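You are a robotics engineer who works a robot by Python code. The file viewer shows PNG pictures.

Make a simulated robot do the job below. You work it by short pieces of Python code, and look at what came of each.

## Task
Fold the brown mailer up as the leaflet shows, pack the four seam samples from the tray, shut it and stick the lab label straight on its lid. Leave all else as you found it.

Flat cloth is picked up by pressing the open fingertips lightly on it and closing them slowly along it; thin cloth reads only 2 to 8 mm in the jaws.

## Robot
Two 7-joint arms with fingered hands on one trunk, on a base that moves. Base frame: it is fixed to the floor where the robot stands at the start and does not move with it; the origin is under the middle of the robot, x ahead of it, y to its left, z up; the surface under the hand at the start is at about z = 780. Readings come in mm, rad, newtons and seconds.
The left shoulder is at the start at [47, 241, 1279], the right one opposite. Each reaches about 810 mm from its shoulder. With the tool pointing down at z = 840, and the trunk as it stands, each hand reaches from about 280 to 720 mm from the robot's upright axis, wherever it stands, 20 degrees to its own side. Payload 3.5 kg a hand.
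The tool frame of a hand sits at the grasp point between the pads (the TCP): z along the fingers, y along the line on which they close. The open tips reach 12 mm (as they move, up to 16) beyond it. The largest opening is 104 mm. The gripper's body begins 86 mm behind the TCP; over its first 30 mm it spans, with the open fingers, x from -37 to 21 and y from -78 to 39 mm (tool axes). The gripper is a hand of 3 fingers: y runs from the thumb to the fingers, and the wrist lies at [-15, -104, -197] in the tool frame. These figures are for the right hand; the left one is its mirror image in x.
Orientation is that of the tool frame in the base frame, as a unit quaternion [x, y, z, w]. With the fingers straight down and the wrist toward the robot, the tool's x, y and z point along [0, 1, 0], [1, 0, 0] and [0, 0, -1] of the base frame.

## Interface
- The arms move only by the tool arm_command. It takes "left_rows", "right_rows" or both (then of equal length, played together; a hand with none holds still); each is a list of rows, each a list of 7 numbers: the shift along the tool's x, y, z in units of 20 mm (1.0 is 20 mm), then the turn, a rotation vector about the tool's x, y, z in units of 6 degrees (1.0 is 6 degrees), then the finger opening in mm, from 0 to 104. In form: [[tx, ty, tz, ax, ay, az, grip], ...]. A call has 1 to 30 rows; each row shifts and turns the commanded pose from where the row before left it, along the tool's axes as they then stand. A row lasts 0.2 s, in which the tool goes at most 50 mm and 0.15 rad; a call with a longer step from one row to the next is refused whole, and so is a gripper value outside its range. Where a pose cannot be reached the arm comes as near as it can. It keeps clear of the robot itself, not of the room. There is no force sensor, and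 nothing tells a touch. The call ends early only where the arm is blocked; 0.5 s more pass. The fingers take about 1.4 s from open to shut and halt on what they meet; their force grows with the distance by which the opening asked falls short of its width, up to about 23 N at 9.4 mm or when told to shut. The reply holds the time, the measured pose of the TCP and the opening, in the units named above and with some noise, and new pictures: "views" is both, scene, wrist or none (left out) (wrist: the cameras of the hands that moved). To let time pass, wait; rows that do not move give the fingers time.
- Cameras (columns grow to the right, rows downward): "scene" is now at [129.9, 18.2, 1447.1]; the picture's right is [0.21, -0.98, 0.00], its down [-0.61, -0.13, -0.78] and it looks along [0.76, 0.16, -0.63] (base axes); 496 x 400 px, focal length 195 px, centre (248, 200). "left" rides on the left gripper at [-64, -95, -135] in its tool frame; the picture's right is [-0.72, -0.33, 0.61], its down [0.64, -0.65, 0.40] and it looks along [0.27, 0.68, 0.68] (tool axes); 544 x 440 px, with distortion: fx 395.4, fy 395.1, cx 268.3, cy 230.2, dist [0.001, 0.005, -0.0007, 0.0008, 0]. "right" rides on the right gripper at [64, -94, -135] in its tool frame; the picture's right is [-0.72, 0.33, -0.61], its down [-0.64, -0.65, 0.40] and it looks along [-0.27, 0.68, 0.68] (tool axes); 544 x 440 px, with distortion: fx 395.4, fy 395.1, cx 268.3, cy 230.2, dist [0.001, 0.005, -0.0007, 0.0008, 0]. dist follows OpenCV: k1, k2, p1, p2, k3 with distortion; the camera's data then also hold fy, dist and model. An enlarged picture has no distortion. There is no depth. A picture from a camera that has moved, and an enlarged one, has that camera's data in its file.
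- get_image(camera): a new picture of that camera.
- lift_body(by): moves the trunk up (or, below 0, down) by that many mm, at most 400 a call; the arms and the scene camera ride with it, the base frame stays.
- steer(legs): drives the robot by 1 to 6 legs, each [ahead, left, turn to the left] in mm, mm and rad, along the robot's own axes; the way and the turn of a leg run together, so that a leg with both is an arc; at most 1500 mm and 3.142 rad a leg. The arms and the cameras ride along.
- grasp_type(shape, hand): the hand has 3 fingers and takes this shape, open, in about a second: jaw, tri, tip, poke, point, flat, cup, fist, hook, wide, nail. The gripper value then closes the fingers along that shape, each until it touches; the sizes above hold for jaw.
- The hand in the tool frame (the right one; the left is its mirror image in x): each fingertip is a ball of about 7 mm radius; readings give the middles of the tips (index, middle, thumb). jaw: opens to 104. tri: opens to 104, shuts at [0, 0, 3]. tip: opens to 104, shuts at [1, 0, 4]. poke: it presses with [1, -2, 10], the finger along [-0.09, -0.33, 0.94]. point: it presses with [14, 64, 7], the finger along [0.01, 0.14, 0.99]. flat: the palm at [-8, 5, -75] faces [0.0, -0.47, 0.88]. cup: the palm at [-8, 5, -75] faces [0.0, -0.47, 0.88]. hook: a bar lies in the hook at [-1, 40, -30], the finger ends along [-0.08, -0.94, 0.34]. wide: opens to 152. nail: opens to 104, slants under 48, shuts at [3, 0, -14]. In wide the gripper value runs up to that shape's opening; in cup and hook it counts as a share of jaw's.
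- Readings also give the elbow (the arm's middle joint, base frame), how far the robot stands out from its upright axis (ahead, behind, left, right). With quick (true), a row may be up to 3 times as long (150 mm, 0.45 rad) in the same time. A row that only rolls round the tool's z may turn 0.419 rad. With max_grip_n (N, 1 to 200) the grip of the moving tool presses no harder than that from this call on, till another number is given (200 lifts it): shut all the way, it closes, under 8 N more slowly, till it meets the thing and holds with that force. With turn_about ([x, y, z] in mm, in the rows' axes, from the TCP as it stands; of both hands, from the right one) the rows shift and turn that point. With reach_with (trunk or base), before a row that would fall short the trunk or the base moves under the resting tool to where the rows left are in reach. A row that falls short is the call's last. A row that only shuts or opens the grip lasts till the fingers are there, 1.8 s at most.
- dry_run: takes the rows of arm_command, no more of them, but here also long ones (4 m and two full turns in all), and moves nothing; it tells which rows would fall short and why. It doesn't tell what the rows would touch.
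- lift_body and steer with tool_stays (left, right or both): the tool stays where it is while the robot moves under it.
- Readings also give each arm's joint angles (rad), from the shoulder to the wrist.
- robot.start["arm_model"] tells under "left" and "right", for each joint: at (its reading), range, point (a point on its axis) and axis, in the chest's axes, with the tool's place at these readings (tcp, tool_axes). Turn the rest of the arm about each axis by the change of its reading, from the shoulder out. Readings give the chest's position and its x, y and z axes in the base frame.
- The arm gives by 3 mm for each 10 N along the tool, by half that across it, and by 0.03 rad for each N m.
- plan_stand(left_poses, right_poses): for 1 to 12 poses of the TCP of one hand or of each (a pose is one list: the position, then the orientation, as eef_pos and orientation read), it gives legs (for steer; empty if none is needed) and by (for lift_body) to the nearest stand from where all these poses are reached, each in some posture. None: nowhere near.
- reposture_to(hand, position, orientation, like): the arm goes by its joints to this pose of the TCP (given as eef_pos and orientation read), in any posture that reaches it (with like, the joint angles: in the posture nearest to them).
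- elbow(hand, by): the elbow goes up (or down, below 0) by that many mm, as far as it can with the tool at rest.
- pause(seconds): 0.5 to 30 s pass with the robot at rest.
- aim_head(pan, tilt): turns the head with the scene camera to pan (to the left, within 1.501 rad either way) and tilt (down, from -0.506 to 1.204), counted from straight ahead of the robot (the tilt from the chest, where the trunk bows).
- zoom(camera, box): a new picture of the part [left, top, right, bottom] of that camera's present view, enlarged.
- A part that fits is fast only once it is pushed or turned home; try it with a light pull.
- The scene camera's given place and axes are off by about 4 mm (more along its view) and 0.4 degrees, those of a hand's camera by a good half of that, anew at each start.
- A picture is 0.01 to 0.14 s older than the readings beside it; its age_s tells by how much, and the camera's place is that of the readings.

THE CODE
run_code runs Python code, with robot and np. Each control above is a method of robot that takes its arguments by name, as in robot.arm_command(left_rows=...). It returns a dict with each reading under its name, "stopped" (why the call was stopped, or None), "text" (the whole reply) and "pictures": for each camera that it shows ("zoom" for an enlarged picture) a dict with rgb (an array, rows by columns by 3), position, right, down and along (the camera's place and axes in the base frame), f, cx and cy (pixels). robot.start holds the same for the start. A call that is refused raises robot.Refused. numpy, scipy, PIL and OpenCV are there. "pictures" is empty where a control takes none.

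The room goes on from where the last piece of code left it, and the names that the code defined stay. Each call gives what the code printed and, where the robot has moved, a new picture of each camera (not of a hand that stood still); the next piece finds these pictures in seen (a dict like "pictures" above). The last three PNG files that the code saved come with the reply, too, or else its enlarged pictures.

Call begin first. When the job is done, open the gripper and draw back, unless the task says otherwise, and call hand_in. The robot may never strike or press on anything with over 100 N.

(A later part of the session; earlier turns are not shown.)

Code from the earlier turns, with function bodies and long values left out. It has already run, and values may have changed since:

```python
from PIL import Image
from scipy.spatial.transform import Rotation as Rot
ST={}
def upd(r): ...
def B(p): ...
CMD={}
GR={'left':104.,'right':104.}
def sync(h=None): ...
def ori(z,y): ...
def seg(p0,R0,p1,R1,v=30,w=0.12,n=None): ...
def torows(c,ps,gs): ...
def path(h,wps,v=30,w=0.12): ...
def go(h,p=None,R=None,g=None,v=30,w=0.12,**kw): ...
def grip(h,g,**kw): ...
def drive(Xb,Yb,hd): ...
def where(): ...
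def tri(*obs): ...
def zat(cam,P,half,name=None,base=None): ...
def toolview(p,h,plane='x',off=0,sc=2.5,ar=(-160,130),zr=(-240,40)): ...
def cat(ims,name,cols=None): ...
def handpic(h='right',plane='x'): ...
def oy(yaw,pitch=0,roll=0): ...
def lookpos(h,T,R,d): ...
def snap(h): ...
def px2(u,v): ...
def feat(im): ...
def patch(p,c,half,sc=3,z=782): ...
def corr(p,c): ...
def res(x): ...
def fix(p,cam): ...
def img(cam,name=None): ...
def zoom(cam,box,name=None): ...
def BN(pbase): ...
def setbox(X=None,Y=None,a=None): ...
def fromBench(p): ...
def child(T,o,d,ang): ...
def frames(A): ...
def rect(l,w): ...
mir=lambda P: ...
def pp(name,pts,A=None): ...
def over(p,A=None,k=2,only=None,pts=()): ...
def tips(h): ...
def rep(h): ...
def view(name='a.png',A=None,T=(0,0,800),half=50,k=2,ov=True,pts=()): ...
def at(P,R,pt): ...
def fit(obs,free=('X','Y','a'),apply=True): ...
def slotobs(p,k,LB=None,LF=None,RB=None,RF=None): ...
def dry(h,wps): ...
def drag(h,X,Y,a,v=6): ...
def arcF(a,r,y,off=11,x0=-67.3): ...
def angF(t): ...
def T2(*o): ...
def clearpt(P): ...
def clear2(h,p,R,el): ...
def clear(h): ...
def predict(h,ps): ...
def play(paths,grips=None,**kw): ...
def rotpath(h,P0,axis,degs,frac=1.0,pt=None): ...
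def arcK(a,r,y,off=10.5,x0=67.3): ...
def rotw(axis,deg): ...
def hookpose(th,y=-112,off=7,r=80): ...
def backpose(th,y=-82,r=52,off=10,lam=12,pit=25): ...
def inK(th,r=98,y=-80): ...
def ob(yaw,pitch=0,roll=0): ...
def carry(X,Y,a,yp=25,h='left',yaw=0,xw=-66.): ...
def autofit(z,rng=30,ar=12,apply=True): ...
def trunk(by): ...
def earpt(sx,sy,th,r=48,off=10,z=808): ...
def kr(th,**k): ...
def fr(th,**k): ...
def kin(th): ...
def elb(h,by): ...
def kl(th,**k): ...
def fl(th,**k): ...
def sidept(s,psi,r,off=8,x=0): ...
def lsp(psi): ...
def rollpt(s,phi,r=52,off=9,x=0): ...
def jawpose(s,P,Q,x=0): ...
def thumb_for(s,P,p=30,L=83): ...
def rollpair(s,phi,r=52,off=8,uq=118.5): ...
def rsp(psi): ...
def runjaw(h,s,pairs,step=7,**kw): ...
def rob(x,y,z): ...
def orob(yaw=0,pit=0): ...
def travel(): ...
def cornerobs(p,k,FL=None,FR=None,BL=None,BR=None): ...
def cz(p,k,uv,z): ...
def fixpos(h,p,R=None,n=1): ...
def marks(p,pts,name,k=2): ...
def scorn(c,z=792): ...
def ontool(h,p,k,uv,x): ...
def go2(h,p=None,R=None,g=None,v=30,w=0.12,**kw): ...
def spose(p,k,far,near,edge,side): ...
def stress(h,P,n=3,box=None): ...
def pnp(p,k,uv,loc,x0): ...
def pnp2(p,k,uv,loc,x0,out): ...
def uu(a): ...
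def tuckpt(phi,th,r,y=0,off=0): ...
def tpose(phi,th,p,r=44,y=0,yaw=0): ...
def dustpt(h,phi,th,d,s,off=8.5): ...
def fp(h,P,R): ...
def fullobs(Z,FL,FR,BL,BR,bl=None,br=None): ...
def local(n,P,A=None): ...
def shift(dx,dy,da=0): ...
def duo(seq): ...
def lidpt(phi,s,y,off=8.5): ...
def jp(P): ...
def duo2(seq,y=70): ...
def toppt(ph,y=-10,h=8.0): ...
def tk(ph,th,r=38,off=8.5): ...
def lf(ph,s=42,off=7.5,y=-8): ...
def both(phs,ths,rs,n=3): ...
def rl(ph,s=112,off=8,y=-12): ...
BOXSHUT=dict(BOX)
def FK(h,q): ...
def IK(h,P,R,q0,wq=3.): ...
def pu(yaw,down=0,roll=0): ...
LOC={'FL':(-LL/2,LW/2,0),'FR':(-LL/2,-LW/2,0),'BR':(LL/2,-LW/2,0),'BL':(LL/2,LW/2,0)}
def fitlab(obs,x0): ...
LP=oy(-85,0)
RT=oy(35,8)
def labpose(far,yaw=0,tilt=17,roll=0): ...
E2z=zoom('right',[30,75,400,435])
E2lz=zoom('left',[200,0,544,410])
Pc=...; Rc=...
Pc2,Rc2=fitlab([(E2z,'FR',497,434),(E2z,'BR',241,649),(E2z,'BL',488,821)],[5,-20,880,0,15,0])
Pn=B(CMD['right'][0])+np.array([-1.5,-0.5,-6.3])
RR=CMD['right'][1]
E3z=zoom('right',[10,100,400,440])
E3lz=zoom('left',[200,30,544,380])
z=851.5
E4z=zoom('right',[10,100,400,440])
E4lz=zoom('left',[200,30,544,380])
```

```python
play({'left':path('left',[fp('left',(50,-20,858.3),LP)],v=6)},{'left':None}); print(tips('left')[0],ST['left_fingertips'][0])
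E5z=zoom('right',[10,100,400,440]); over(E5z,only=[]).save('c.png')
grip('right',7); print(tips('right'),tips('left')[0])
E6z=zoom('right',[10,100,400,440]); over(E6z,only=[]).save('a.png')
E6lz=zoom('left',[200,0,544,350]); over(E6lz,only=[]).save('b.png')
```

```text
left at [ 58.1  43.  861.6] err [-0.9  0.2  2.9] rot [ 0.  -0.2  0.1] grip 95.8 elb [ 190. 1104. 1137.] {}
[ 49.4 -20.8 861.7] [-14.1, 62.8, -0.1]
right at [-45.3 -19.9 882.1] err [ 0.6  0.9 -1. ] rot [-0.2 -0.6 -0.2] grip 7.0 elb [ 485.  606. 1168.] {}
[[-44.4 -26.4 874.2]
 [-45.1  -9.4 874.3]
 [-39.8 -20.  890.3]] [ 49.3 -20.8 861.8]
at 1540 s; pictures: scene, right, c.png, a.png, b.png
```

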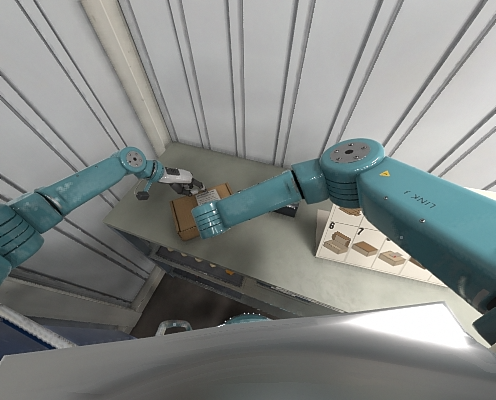

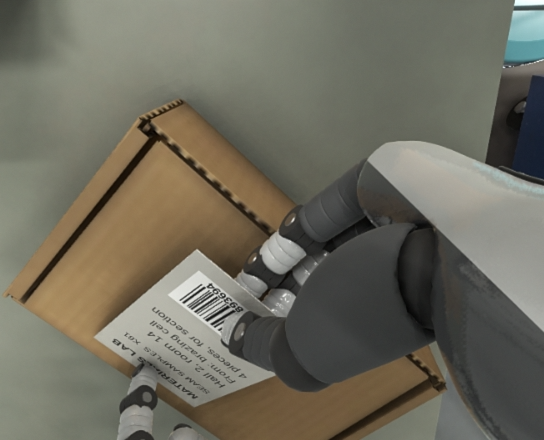

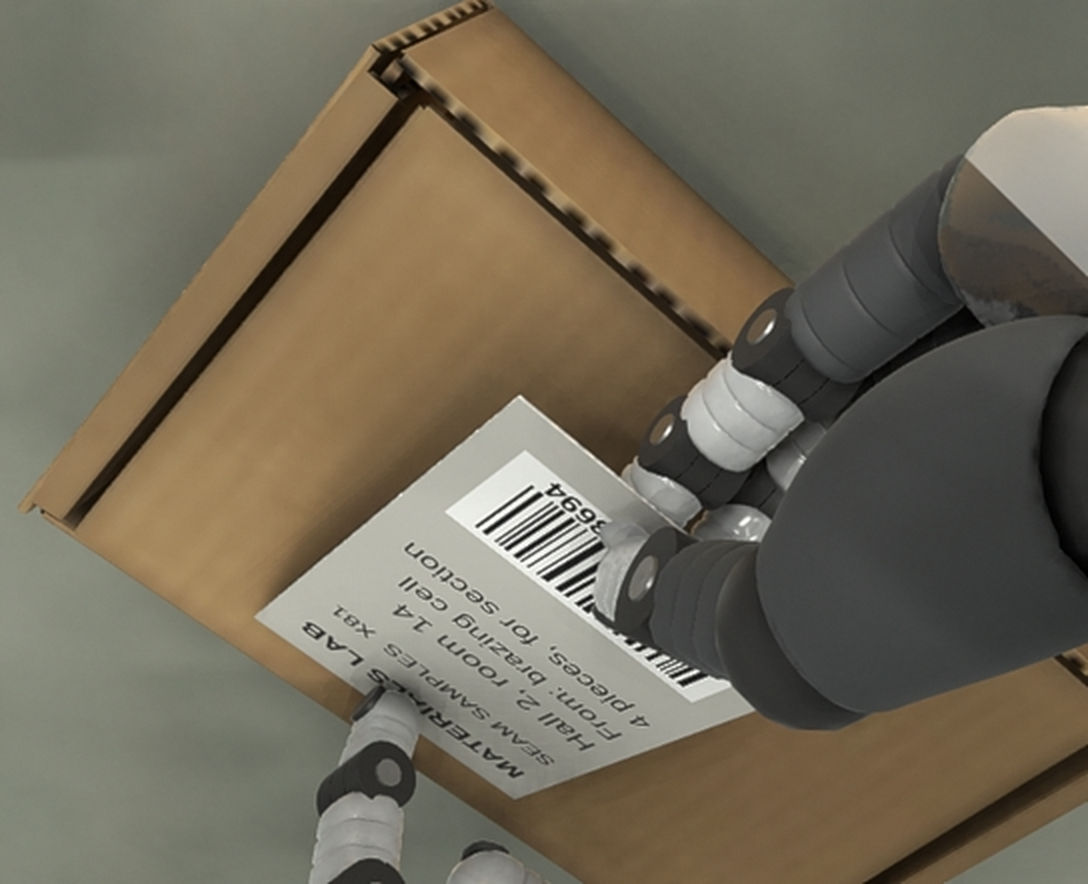

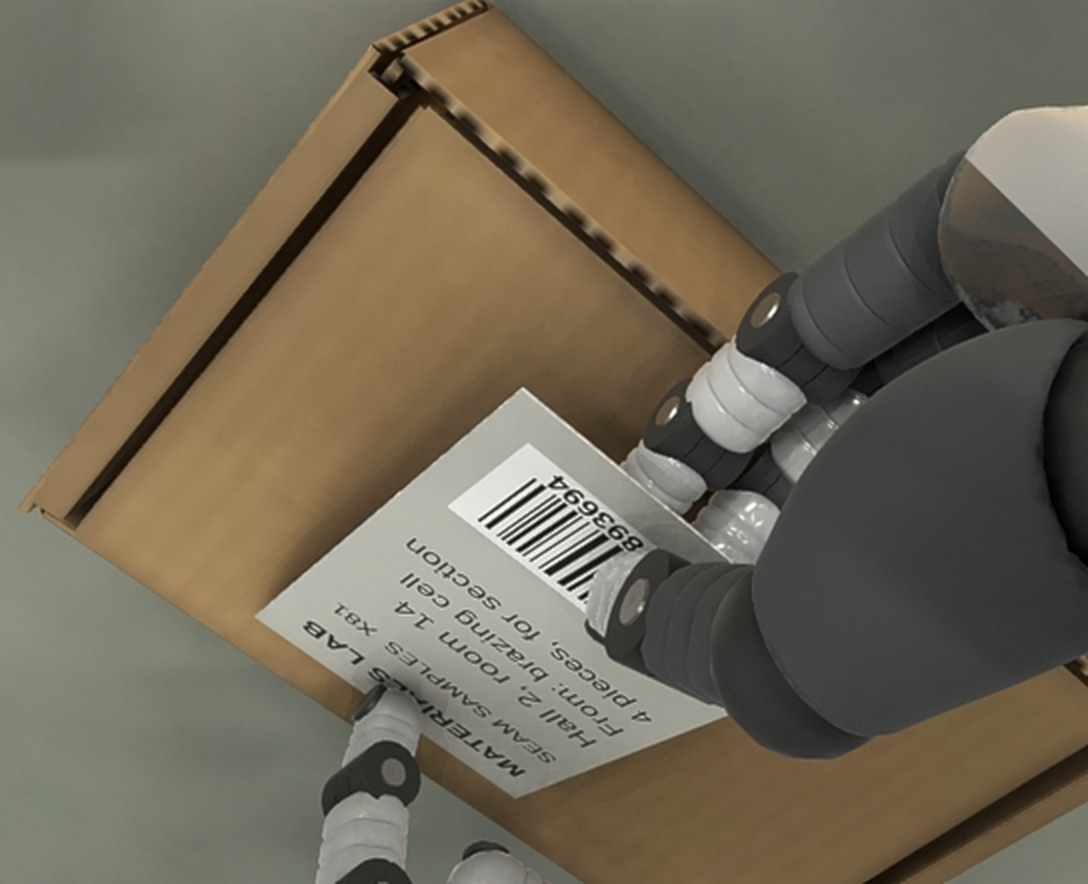

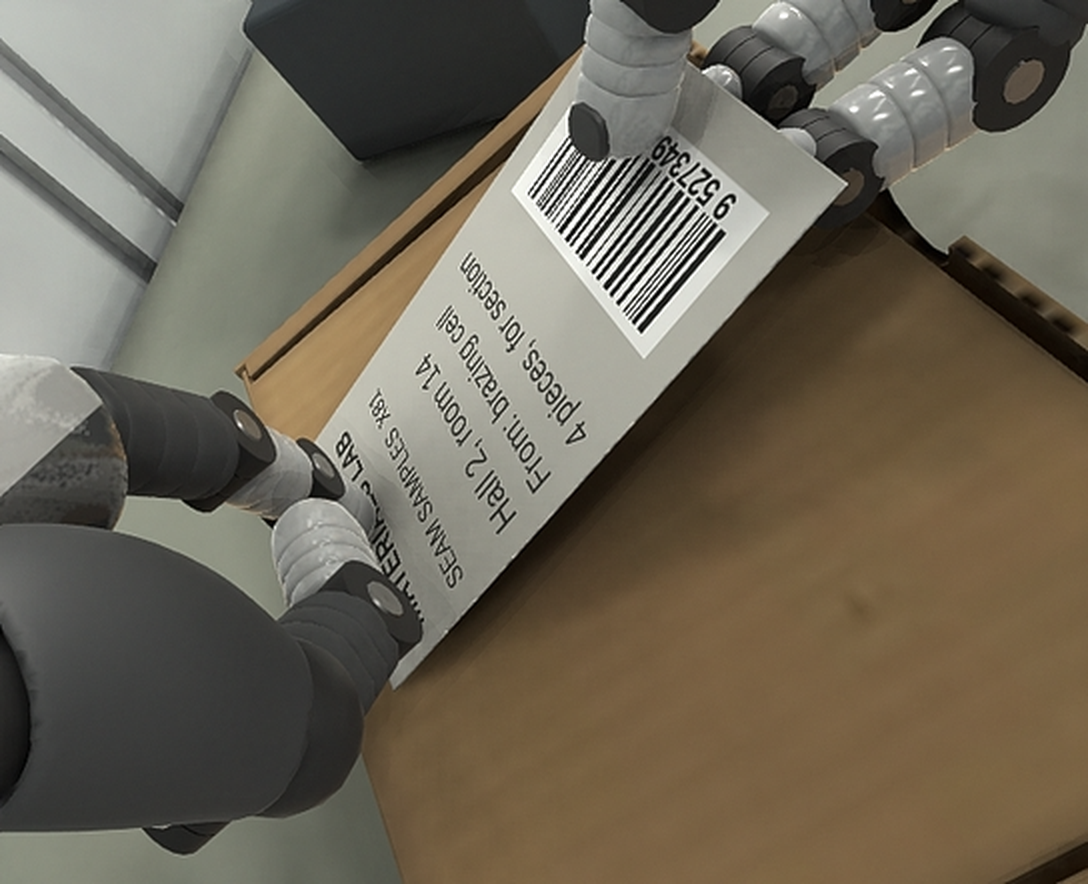

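```python
Pn=B(CMD['right'][0]); 
play({'right':path('right',[(Pn+[-9,0,-2],RR),(Pn+[-15,0,-6],RR)],v=4)},{'right':7}); print(tips('right'),tips('left')[0])
E6lz=zoom('left',[200,0,544,350]); over(E6lz,only=[]).save('c.png')
play({'left':path('left',[fp('left',(50,-20,857.5),LP)],v=6)},{'left':None})
play({'right':path('right',[(Pn+[-22,0,-7],RR),(Pn+[-36,0,-5],RR)],v=4)},{'right':7}); print(tips('right'),tips('left')[0])
E7z=img('right'); over(E7z,only=[]).save('a.png')
E7lz=zoom('left',[200,0,544,350]); over(E7lz,only=[]).save('b.png')
```

```text
right at [-60.7 -18.2 876.5] err [ 0.2  2.6 -0.6] rot [-0.2 -0.6 -0.1] grip 7.3 elb [ 486.  600. 1160.] {}
[[-60.8 -24.2 866. ]
 [-61.7  -7.9 864.7]
 [-54.9 -17.3 885.6]] [ 49.3 -20.8 861.3]
left at [ 56.6  42.3 858.6] err [-2.4 -0.5  0.7] rot [ 0.  -0.2  0.1] grip 0.0 elb [ 188. 1107. 1138.] {}
right at [-81.4 -20.2 877. ] err [ 0.5  0.6 -1.1] rot [-0.2 -0.5 -0.3] grip 7.3 elb [ 487.  594. 1161.] {}
[[-81.5 -26.3 866.5]
 [-82.3 -10.  865.2]
 [-73.9 -20.5 885.7]] [ 47.8 -21.4 858.5]
at 1543 s; pictures: scene, right, c.png, a.png, b.png
```

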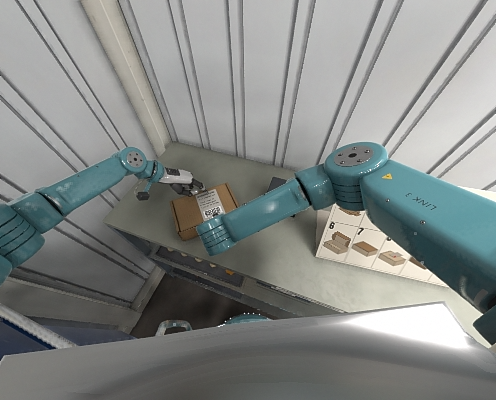

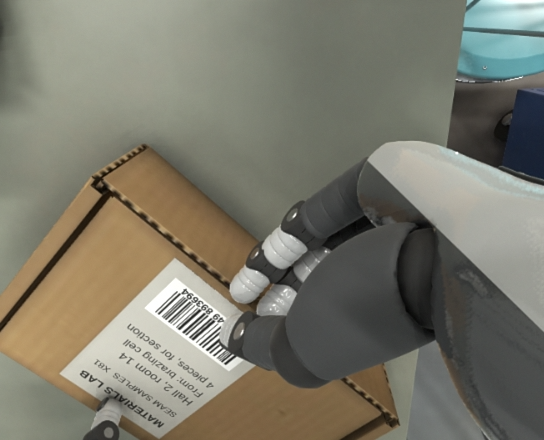

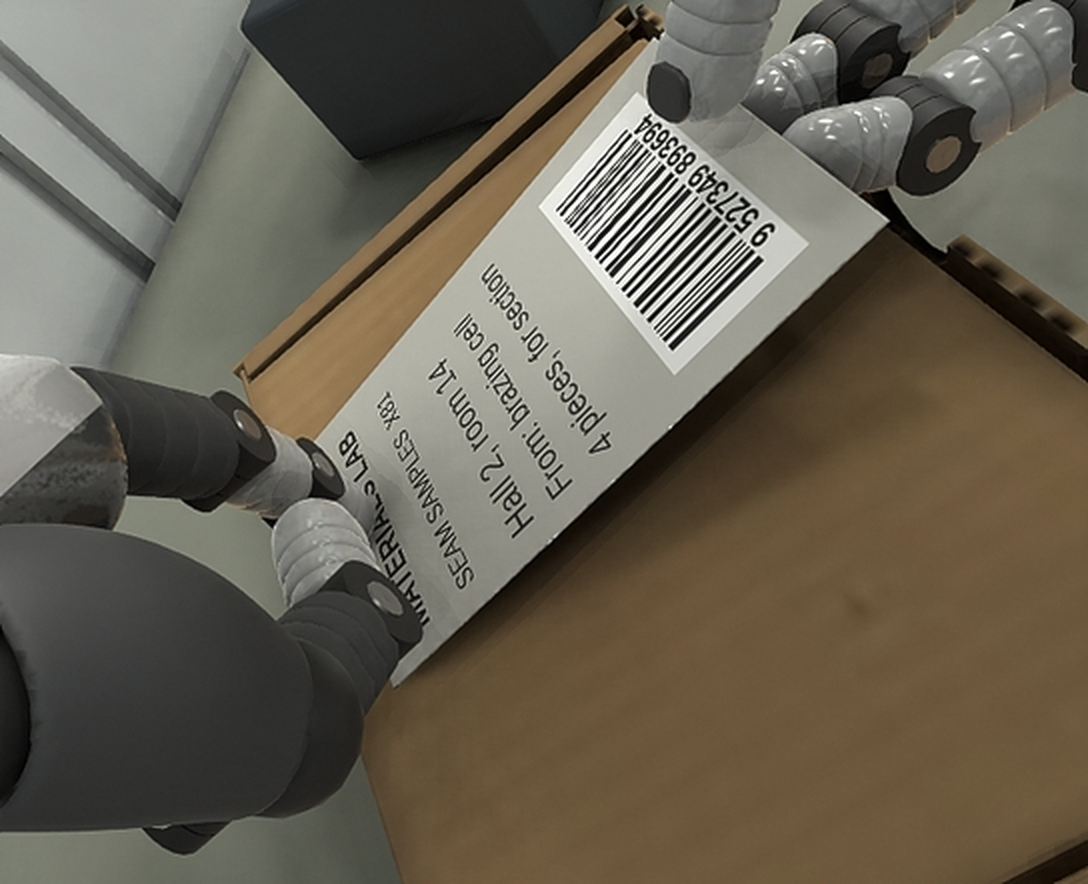

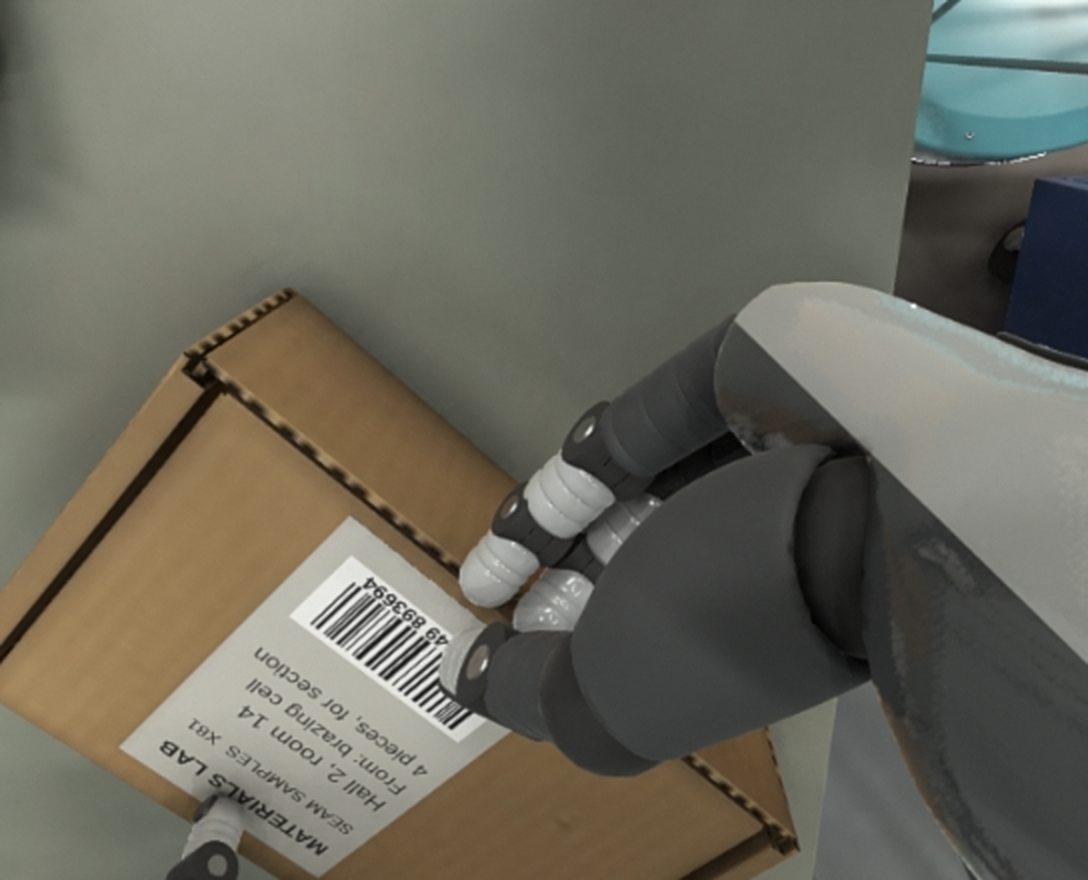

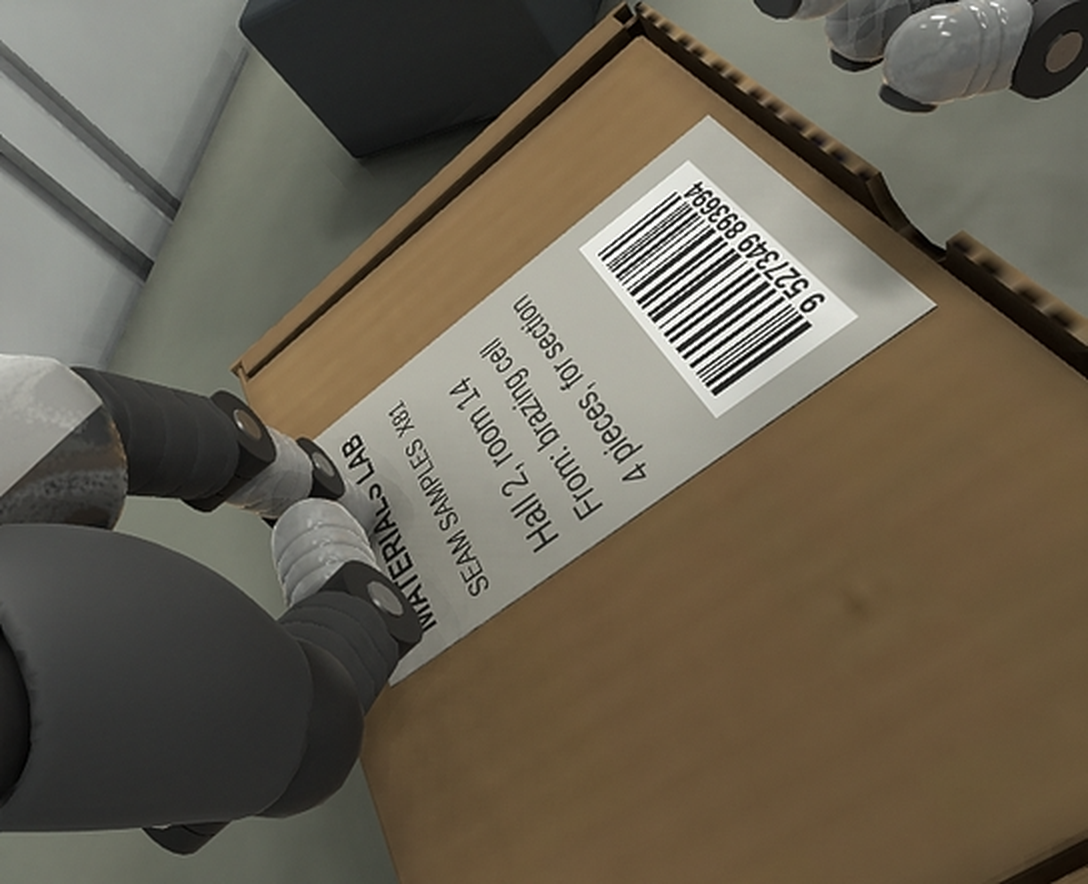

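```python
play({'right':path('right',[((-100,-20,885),RR),((-110,-20,925),RR)],v=15)},{'right':7})
def press(x,y,zc,hold=0.8,up=868):
    play({'left':path('left',[fp('left',(x,y,up),LP)],v=20)},{'left':None},quiet=True)
    e=tips('left')[0]-np.array([x,y,up])
    play({'left':path('left',[fp('left',(x,y,zc),LP)],v=5)},{'left':None},quiet=True)
    upd(robot.pause(seconds=hold)); t=tips('left')[0]; print('press',(x,y,zc),'tip',t,'held up by %.1f'%(t[2]-zc),'free err',e)
    play({'left':path('left',[fp('left',(x,y,up),LP)],v=10)},{'left':None},quiet=True)
play({'left':path('left',[fp('left',(49,-20,854.5),LP)],v=4)},{'left':None}); upd(robot.pause(seconds=1)); print(tips('left')[0])
play({'left':path('left',[fp('left',(49,-20,868),LP)],v=8)},{'left':None})
press(25,-20,853)
press(2,-20,852)
F1=img('right'); over(F1,only=[]).save('a.png')
F1l=img('left'); over(F1l,only=[]).save('b.png')
```

```text
right at [-109.   -19.7  923.2] err [ 1.   0.3 -1.8] rot [-0.4 -0.4 -0.2] grip 7.3 elb [ 503.  589. 1182.] {}
left at [ 56.8  43.1 856.4] err [-1.2  0.3  1.5] rot [-0.1 -0.2  0.1] grip 0.0 elb [ 187. 1106. 1135.] {}
[ 47.9 -20.7 856.6]
left at [ 56.   43.1 867.7] err [-2.   0.3 -0.7] rot [ 0.  -0.2 -0. ] grip 0.0 elb [ 188. 1110. 1141.] {}
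press (25, -20, 853) tip [ 23.5 -22.3 856.3] held up by 3.3 free err [ 0.1 -0.3  0.7]
press (2, -20, 852) tip [  2.5 -21.3 855. ] held up by 3.0 free err [-0.6 -1.7 -1.6]
at 1555 s; pictures: scene, right, left, a.png, b.png
```

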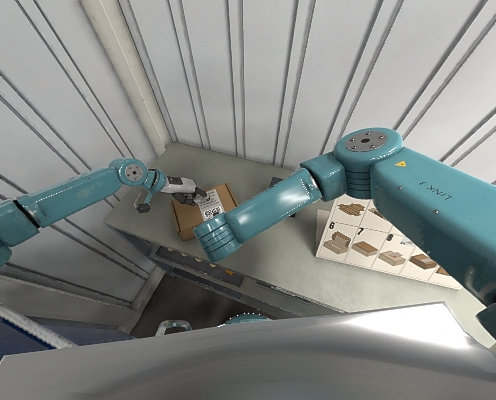

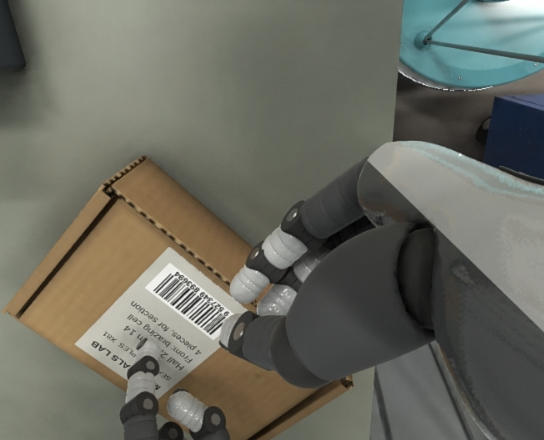

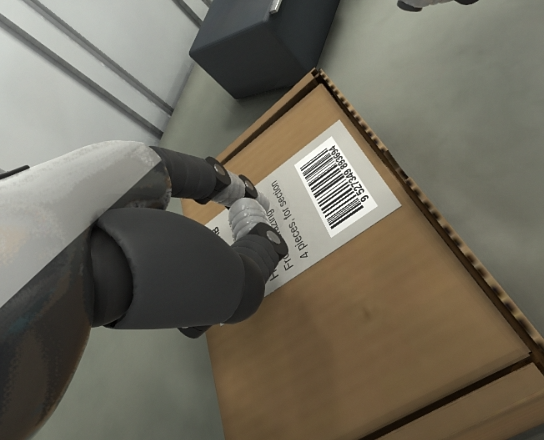

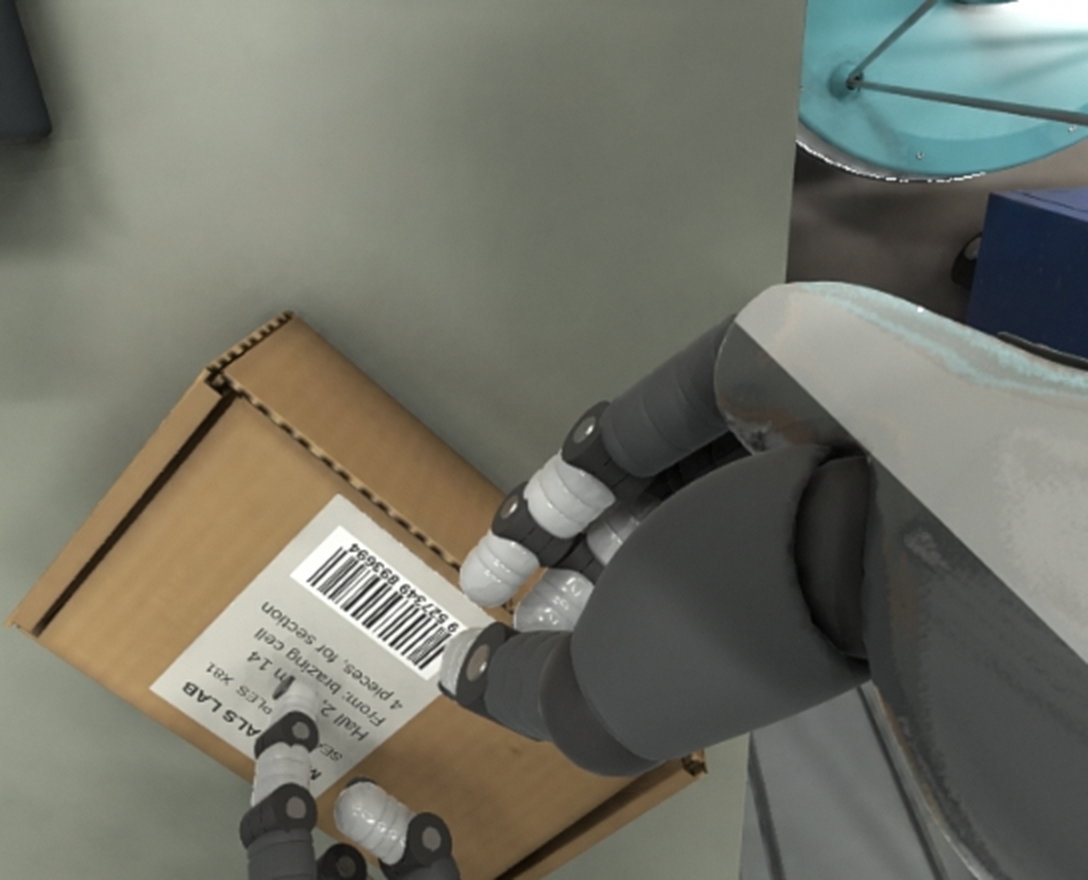

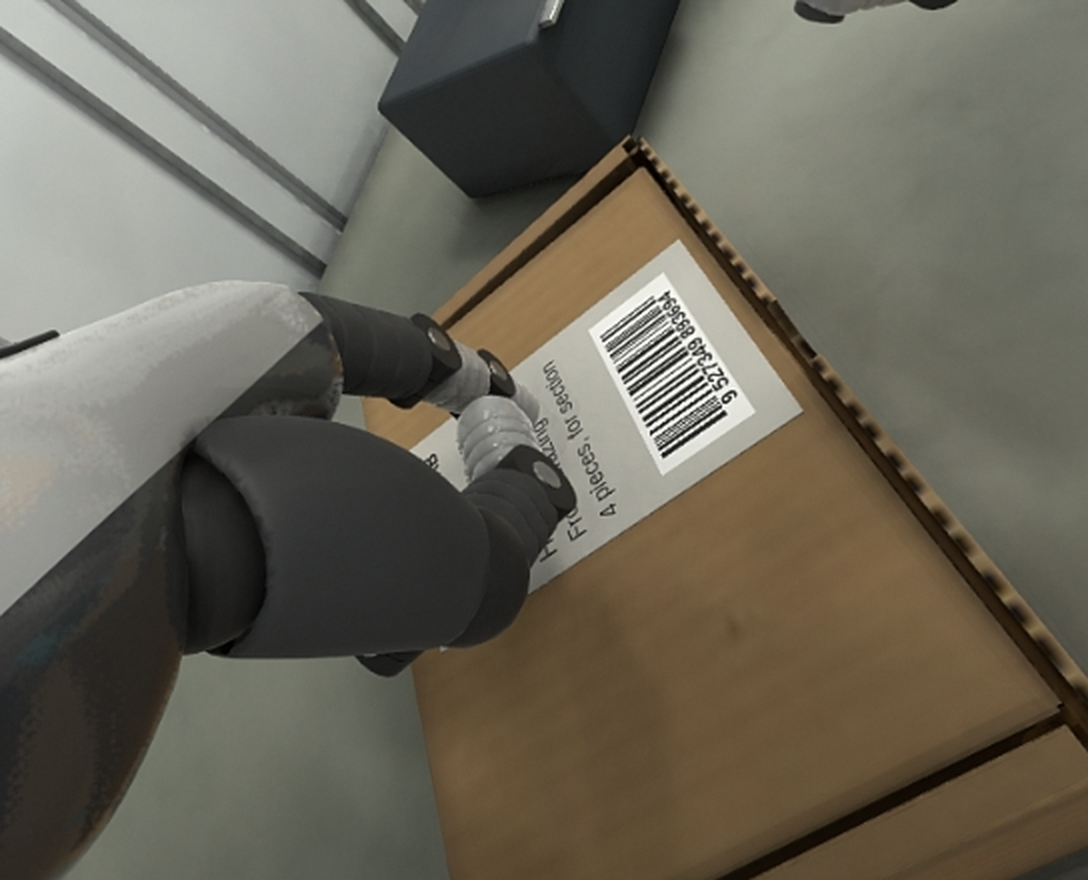

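```python
zc=lambda x: 852+ (x-2)*0.047
for x,y in ((-22,-20),(-44,-20),(-44,6),(2,6),(47,6),(47,-46),(2,-46),(-44,-46)):
    press(x,y,zc(x),hold=0.6)
rep('left')
play({'left':path('left',[fp('left',(20,20,915),LP)],v=20)},{'left':None})
F1=zoom('right',[0,120,400,440]); over(F1,only=[]).save('a.png')
F1l=img('left'); over(F1l,only=[]).save('b.png')
```

```text
press (-22, -20, 850.872) tip [-23.4 -19.7 854. ] held up by 3.1 free err [-0.7 -1.3  1.5]
press (-44, -20, 849.838) tip [-43.9 -21.4 853.3] held up by 3.5 free err [-0.7 -0.7  1.3]
press (-44, 6, 849.838) tip [-45.8   5.8 852.9] held up by 3.1 free err [-1.3 -1.   2.6]
press (2, 6, 852.0) tip [  1.9   6.  854.4] held up by 2.4 free err [-2.4  0.9  0.7]
press (47, 6, 854.115) tip [ 46.2   4.6 856.2] held up by 2.1 free err [-0.3 -1.9 -0.4]
press (47, -46, 854.115) tip [ 45.1 -47.6 855.6] held up by 1.5 free err [-1.5 -2.5  2.3]
press (2, -46, 852.0) tip [  2.  -48.1 853.7] held up by 1.7 free err [-0.2 -1.7 -0.5]
press (-44, -46, 849.838) tip [-45.5 -46.3 852.7] held up by 2.9 free err [-1.3 -0.9 -0.8]
left at [-36.3  16.6 868.6] err [-1.3 -0.2  0.2] rot [0.2 0.  0.2] grip 96.2 elb [ 157. 1132. 1145.] {}
left at [ 25.6  82.6 915.5] err [-3.3 -0.2  0.1] rot [0.2 0.  0.2] grip 96.2 elb [ 135. 1151. 1172.] {}
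at 1584 s; pictures: scene, left, a.png, b.png
```

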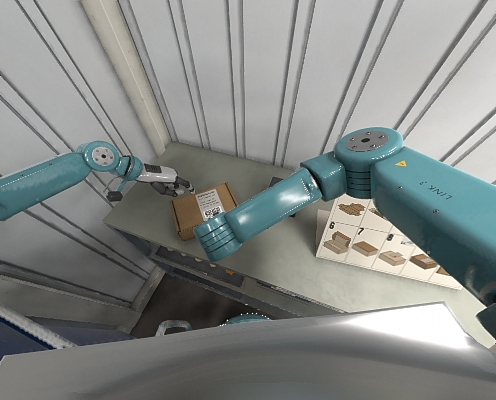

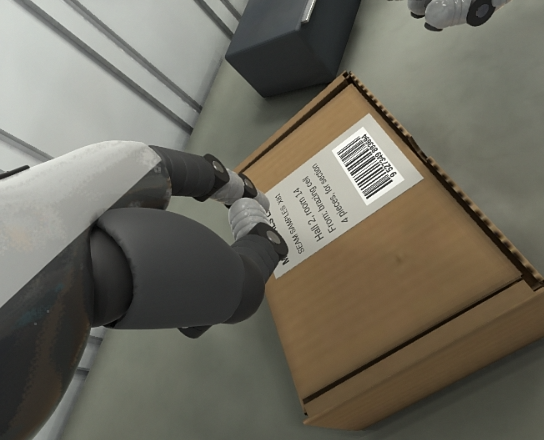

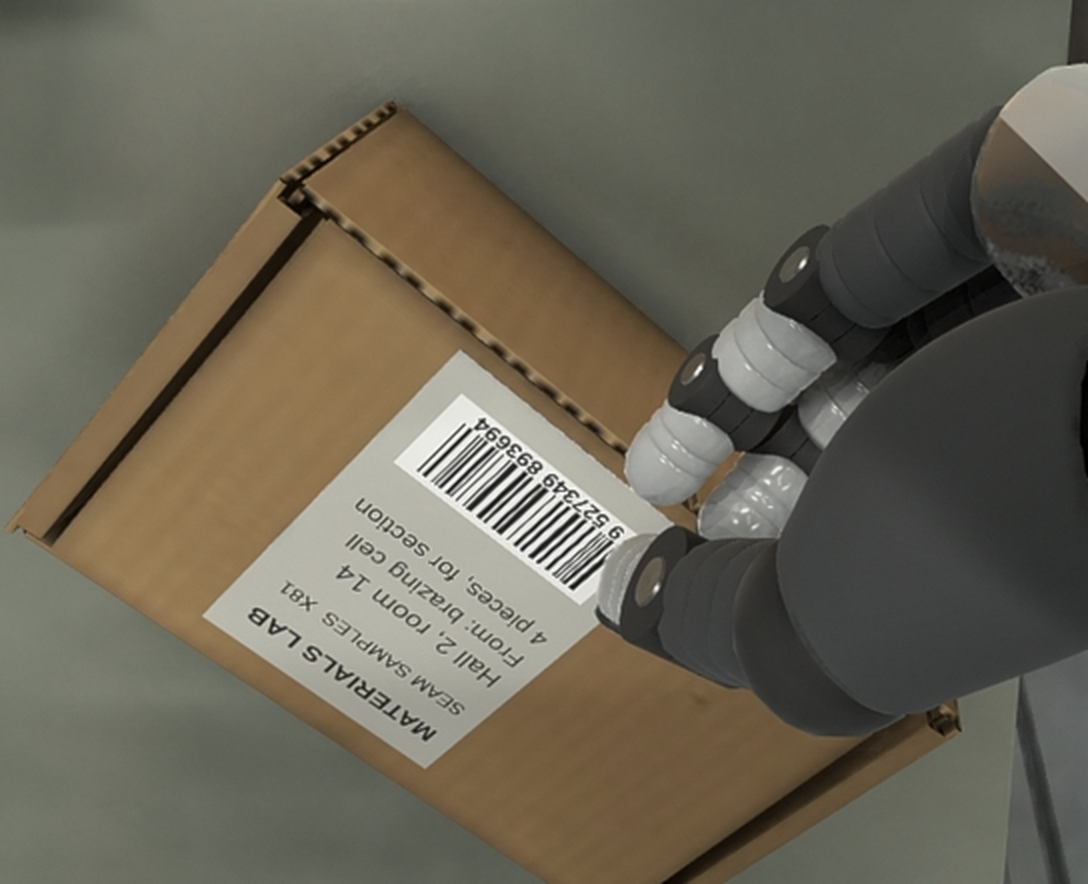

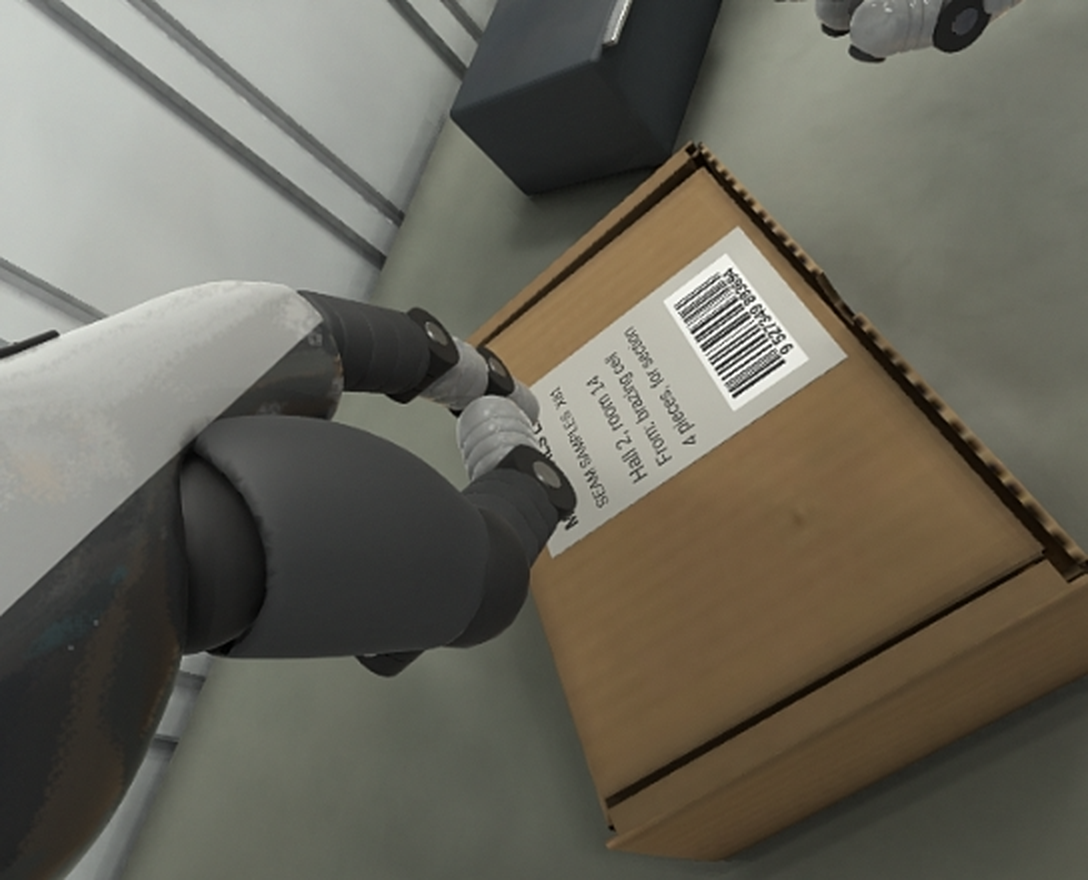

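```python
setbox(0,0,0)
play({'right':path('right',[((450,830,975),pu(35,15)),((540,730,1005),pu(22,6))],v=25)},{'right':30},max_grip_n=200)
q=np.array(ST['right_joint angles']); print(q); P0,R0,pts=FK('right',q); Pn,Rn=CMD['right']
a7=(FK('right',q+np.r_[0,0,0,0,0,0,0.1])[1]*R0.inv()).as_rotvec()/0.1
ps=[]
for t in np.linspace(0,np.pi,27)[1:]:
    Q=Rot.from_rotvec(a7*t); ps.append((pts[5]+Q.apply(Pn-pts[5]),Q*Rn))
print(predict('right',ps), min(B(p)[2] for p,_ in ps))
play({'right':ps},{'right':30}); print(ST['right_joint angles'])
upd(robot.grasp_type(shape='point',hand='right')); GR['right']=104; sync('right')
setbox(**BOXSHUT)
play({'right':path('right',[fp('right',(-10,-104,890),RT)],v=25)},{'right':None}); print(tips('right')[0])
G0=img('right'); over(G0).save('a.png')
```

```text
right at [ 540.1  733.3 1003.3] err [ 0.1  3.3 -1.7] rot [-0.1 -0.1 -0.1] grip 27.3 elb [ 543.  481. 1214.] {}
[ 1.5  0.4 -2.   2.3  0.4 -1.7 -1.1]
{'cab': np.float64(320.2546858912787), 'leaf': np.float64(137.40774416818672), 'wall': np.float64(251.40450132900753), 'disp': np.float64(186.217413117448), 'bench': np.float64(182.63910493067067)} 950.8142026893295
right at [481.7 747.5 953.1] err [-0.5  1.3 -1. ] rot [ 0.2  0.2 -0.4] grip 27.3 elb [ 414.  429. 1023.] {}
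[0.545, 0.389, -1.094, 2.274, -0.166, -1.812, 1.138]
right at [ -50.8 -151.   881.7] err [2.  0.1 0.1] rot [-0.2  0.   0. ] grip 95.9 elb [ 499.  418. 1105.] {'leaf': 36}
[  -9.  -104.2  890.2]
at 1596 s; pictures: scene, right, a.png
```

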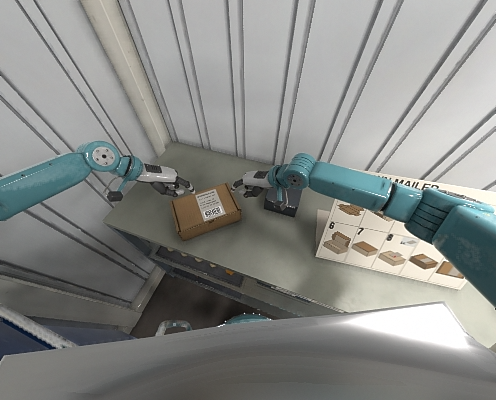

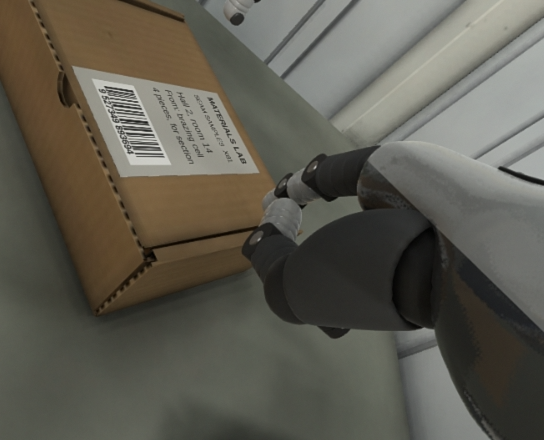

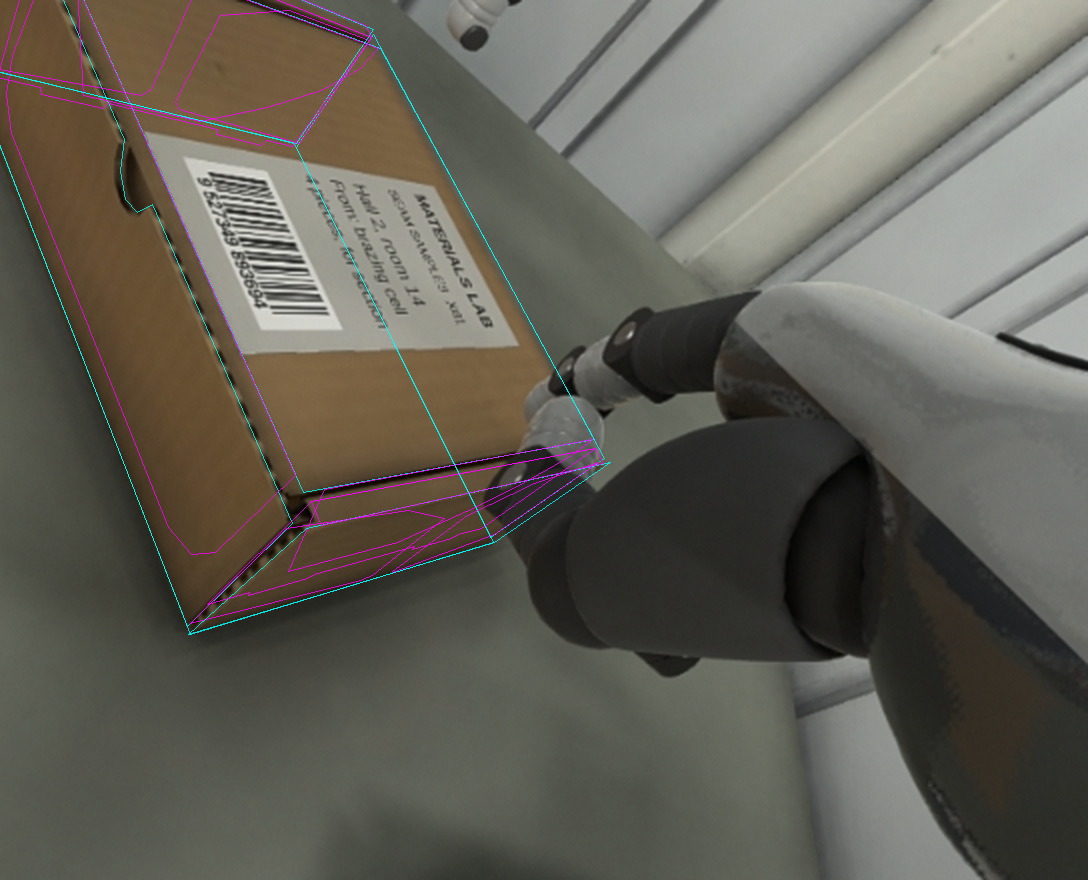

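```python
elb('right',60); sync('right')
play({'right':path('right',[fp('right',(0,-104,868),RT),fp('right',(0,-104,853.5),RT)],v=10)},{'right':None}); print(tips('right')[0])
G0=zoom('right',[20,20,300,300]); over(G0,only=[]).save('a.png')
play({'left':path('left',[fp('left',(2,-12,868),LP)],v=20)},{'left':None},quiet=True)
play({'left':path('left',[fp('left',(2,-12,852.5),LP)],v=5)},{'left':None},quiet=True); print(tips('left')[0])
play({'left':path('left',[fp('left',(2,-24,852.5),LP)],v=3)},{'left':None},quiet=True); print(tips('left')[0])
play({'left':path('left',[fp('left',(2,-22,868),LP),fp('left',(20,20,915),LP)],v=15)},{'left':None},quiet=True)
G1=zoom('right',[20,20,300,300]); over(G1,only=[]).save('b.png')
Image.blend(Image.open('a.png'),Image.open('b.png'),0.5).save('c.png')
```

```text
right at [ -51.  -151.3  881.7] err [ 1.8 -0.1  0.1] rot [-0.2  0.   0. ] grip 95.9 elb [ 528.  429. 1162.] {'leaf': 37}
right at [ -43.8 -151.2  846.1] err [-1.  0.  1.] rot [-0.5  0.2  0. ] grip 95.9 elb [ 524.  446. 1146.] {'leaf': 26}
[  -1.  -103.8  856.5]
[ -0.1 -12.8 855.1]
[ -0.8 -24.8 855. ]
at 1605 s; pictures: scene, right, left, a.png, b.png, c.png
```

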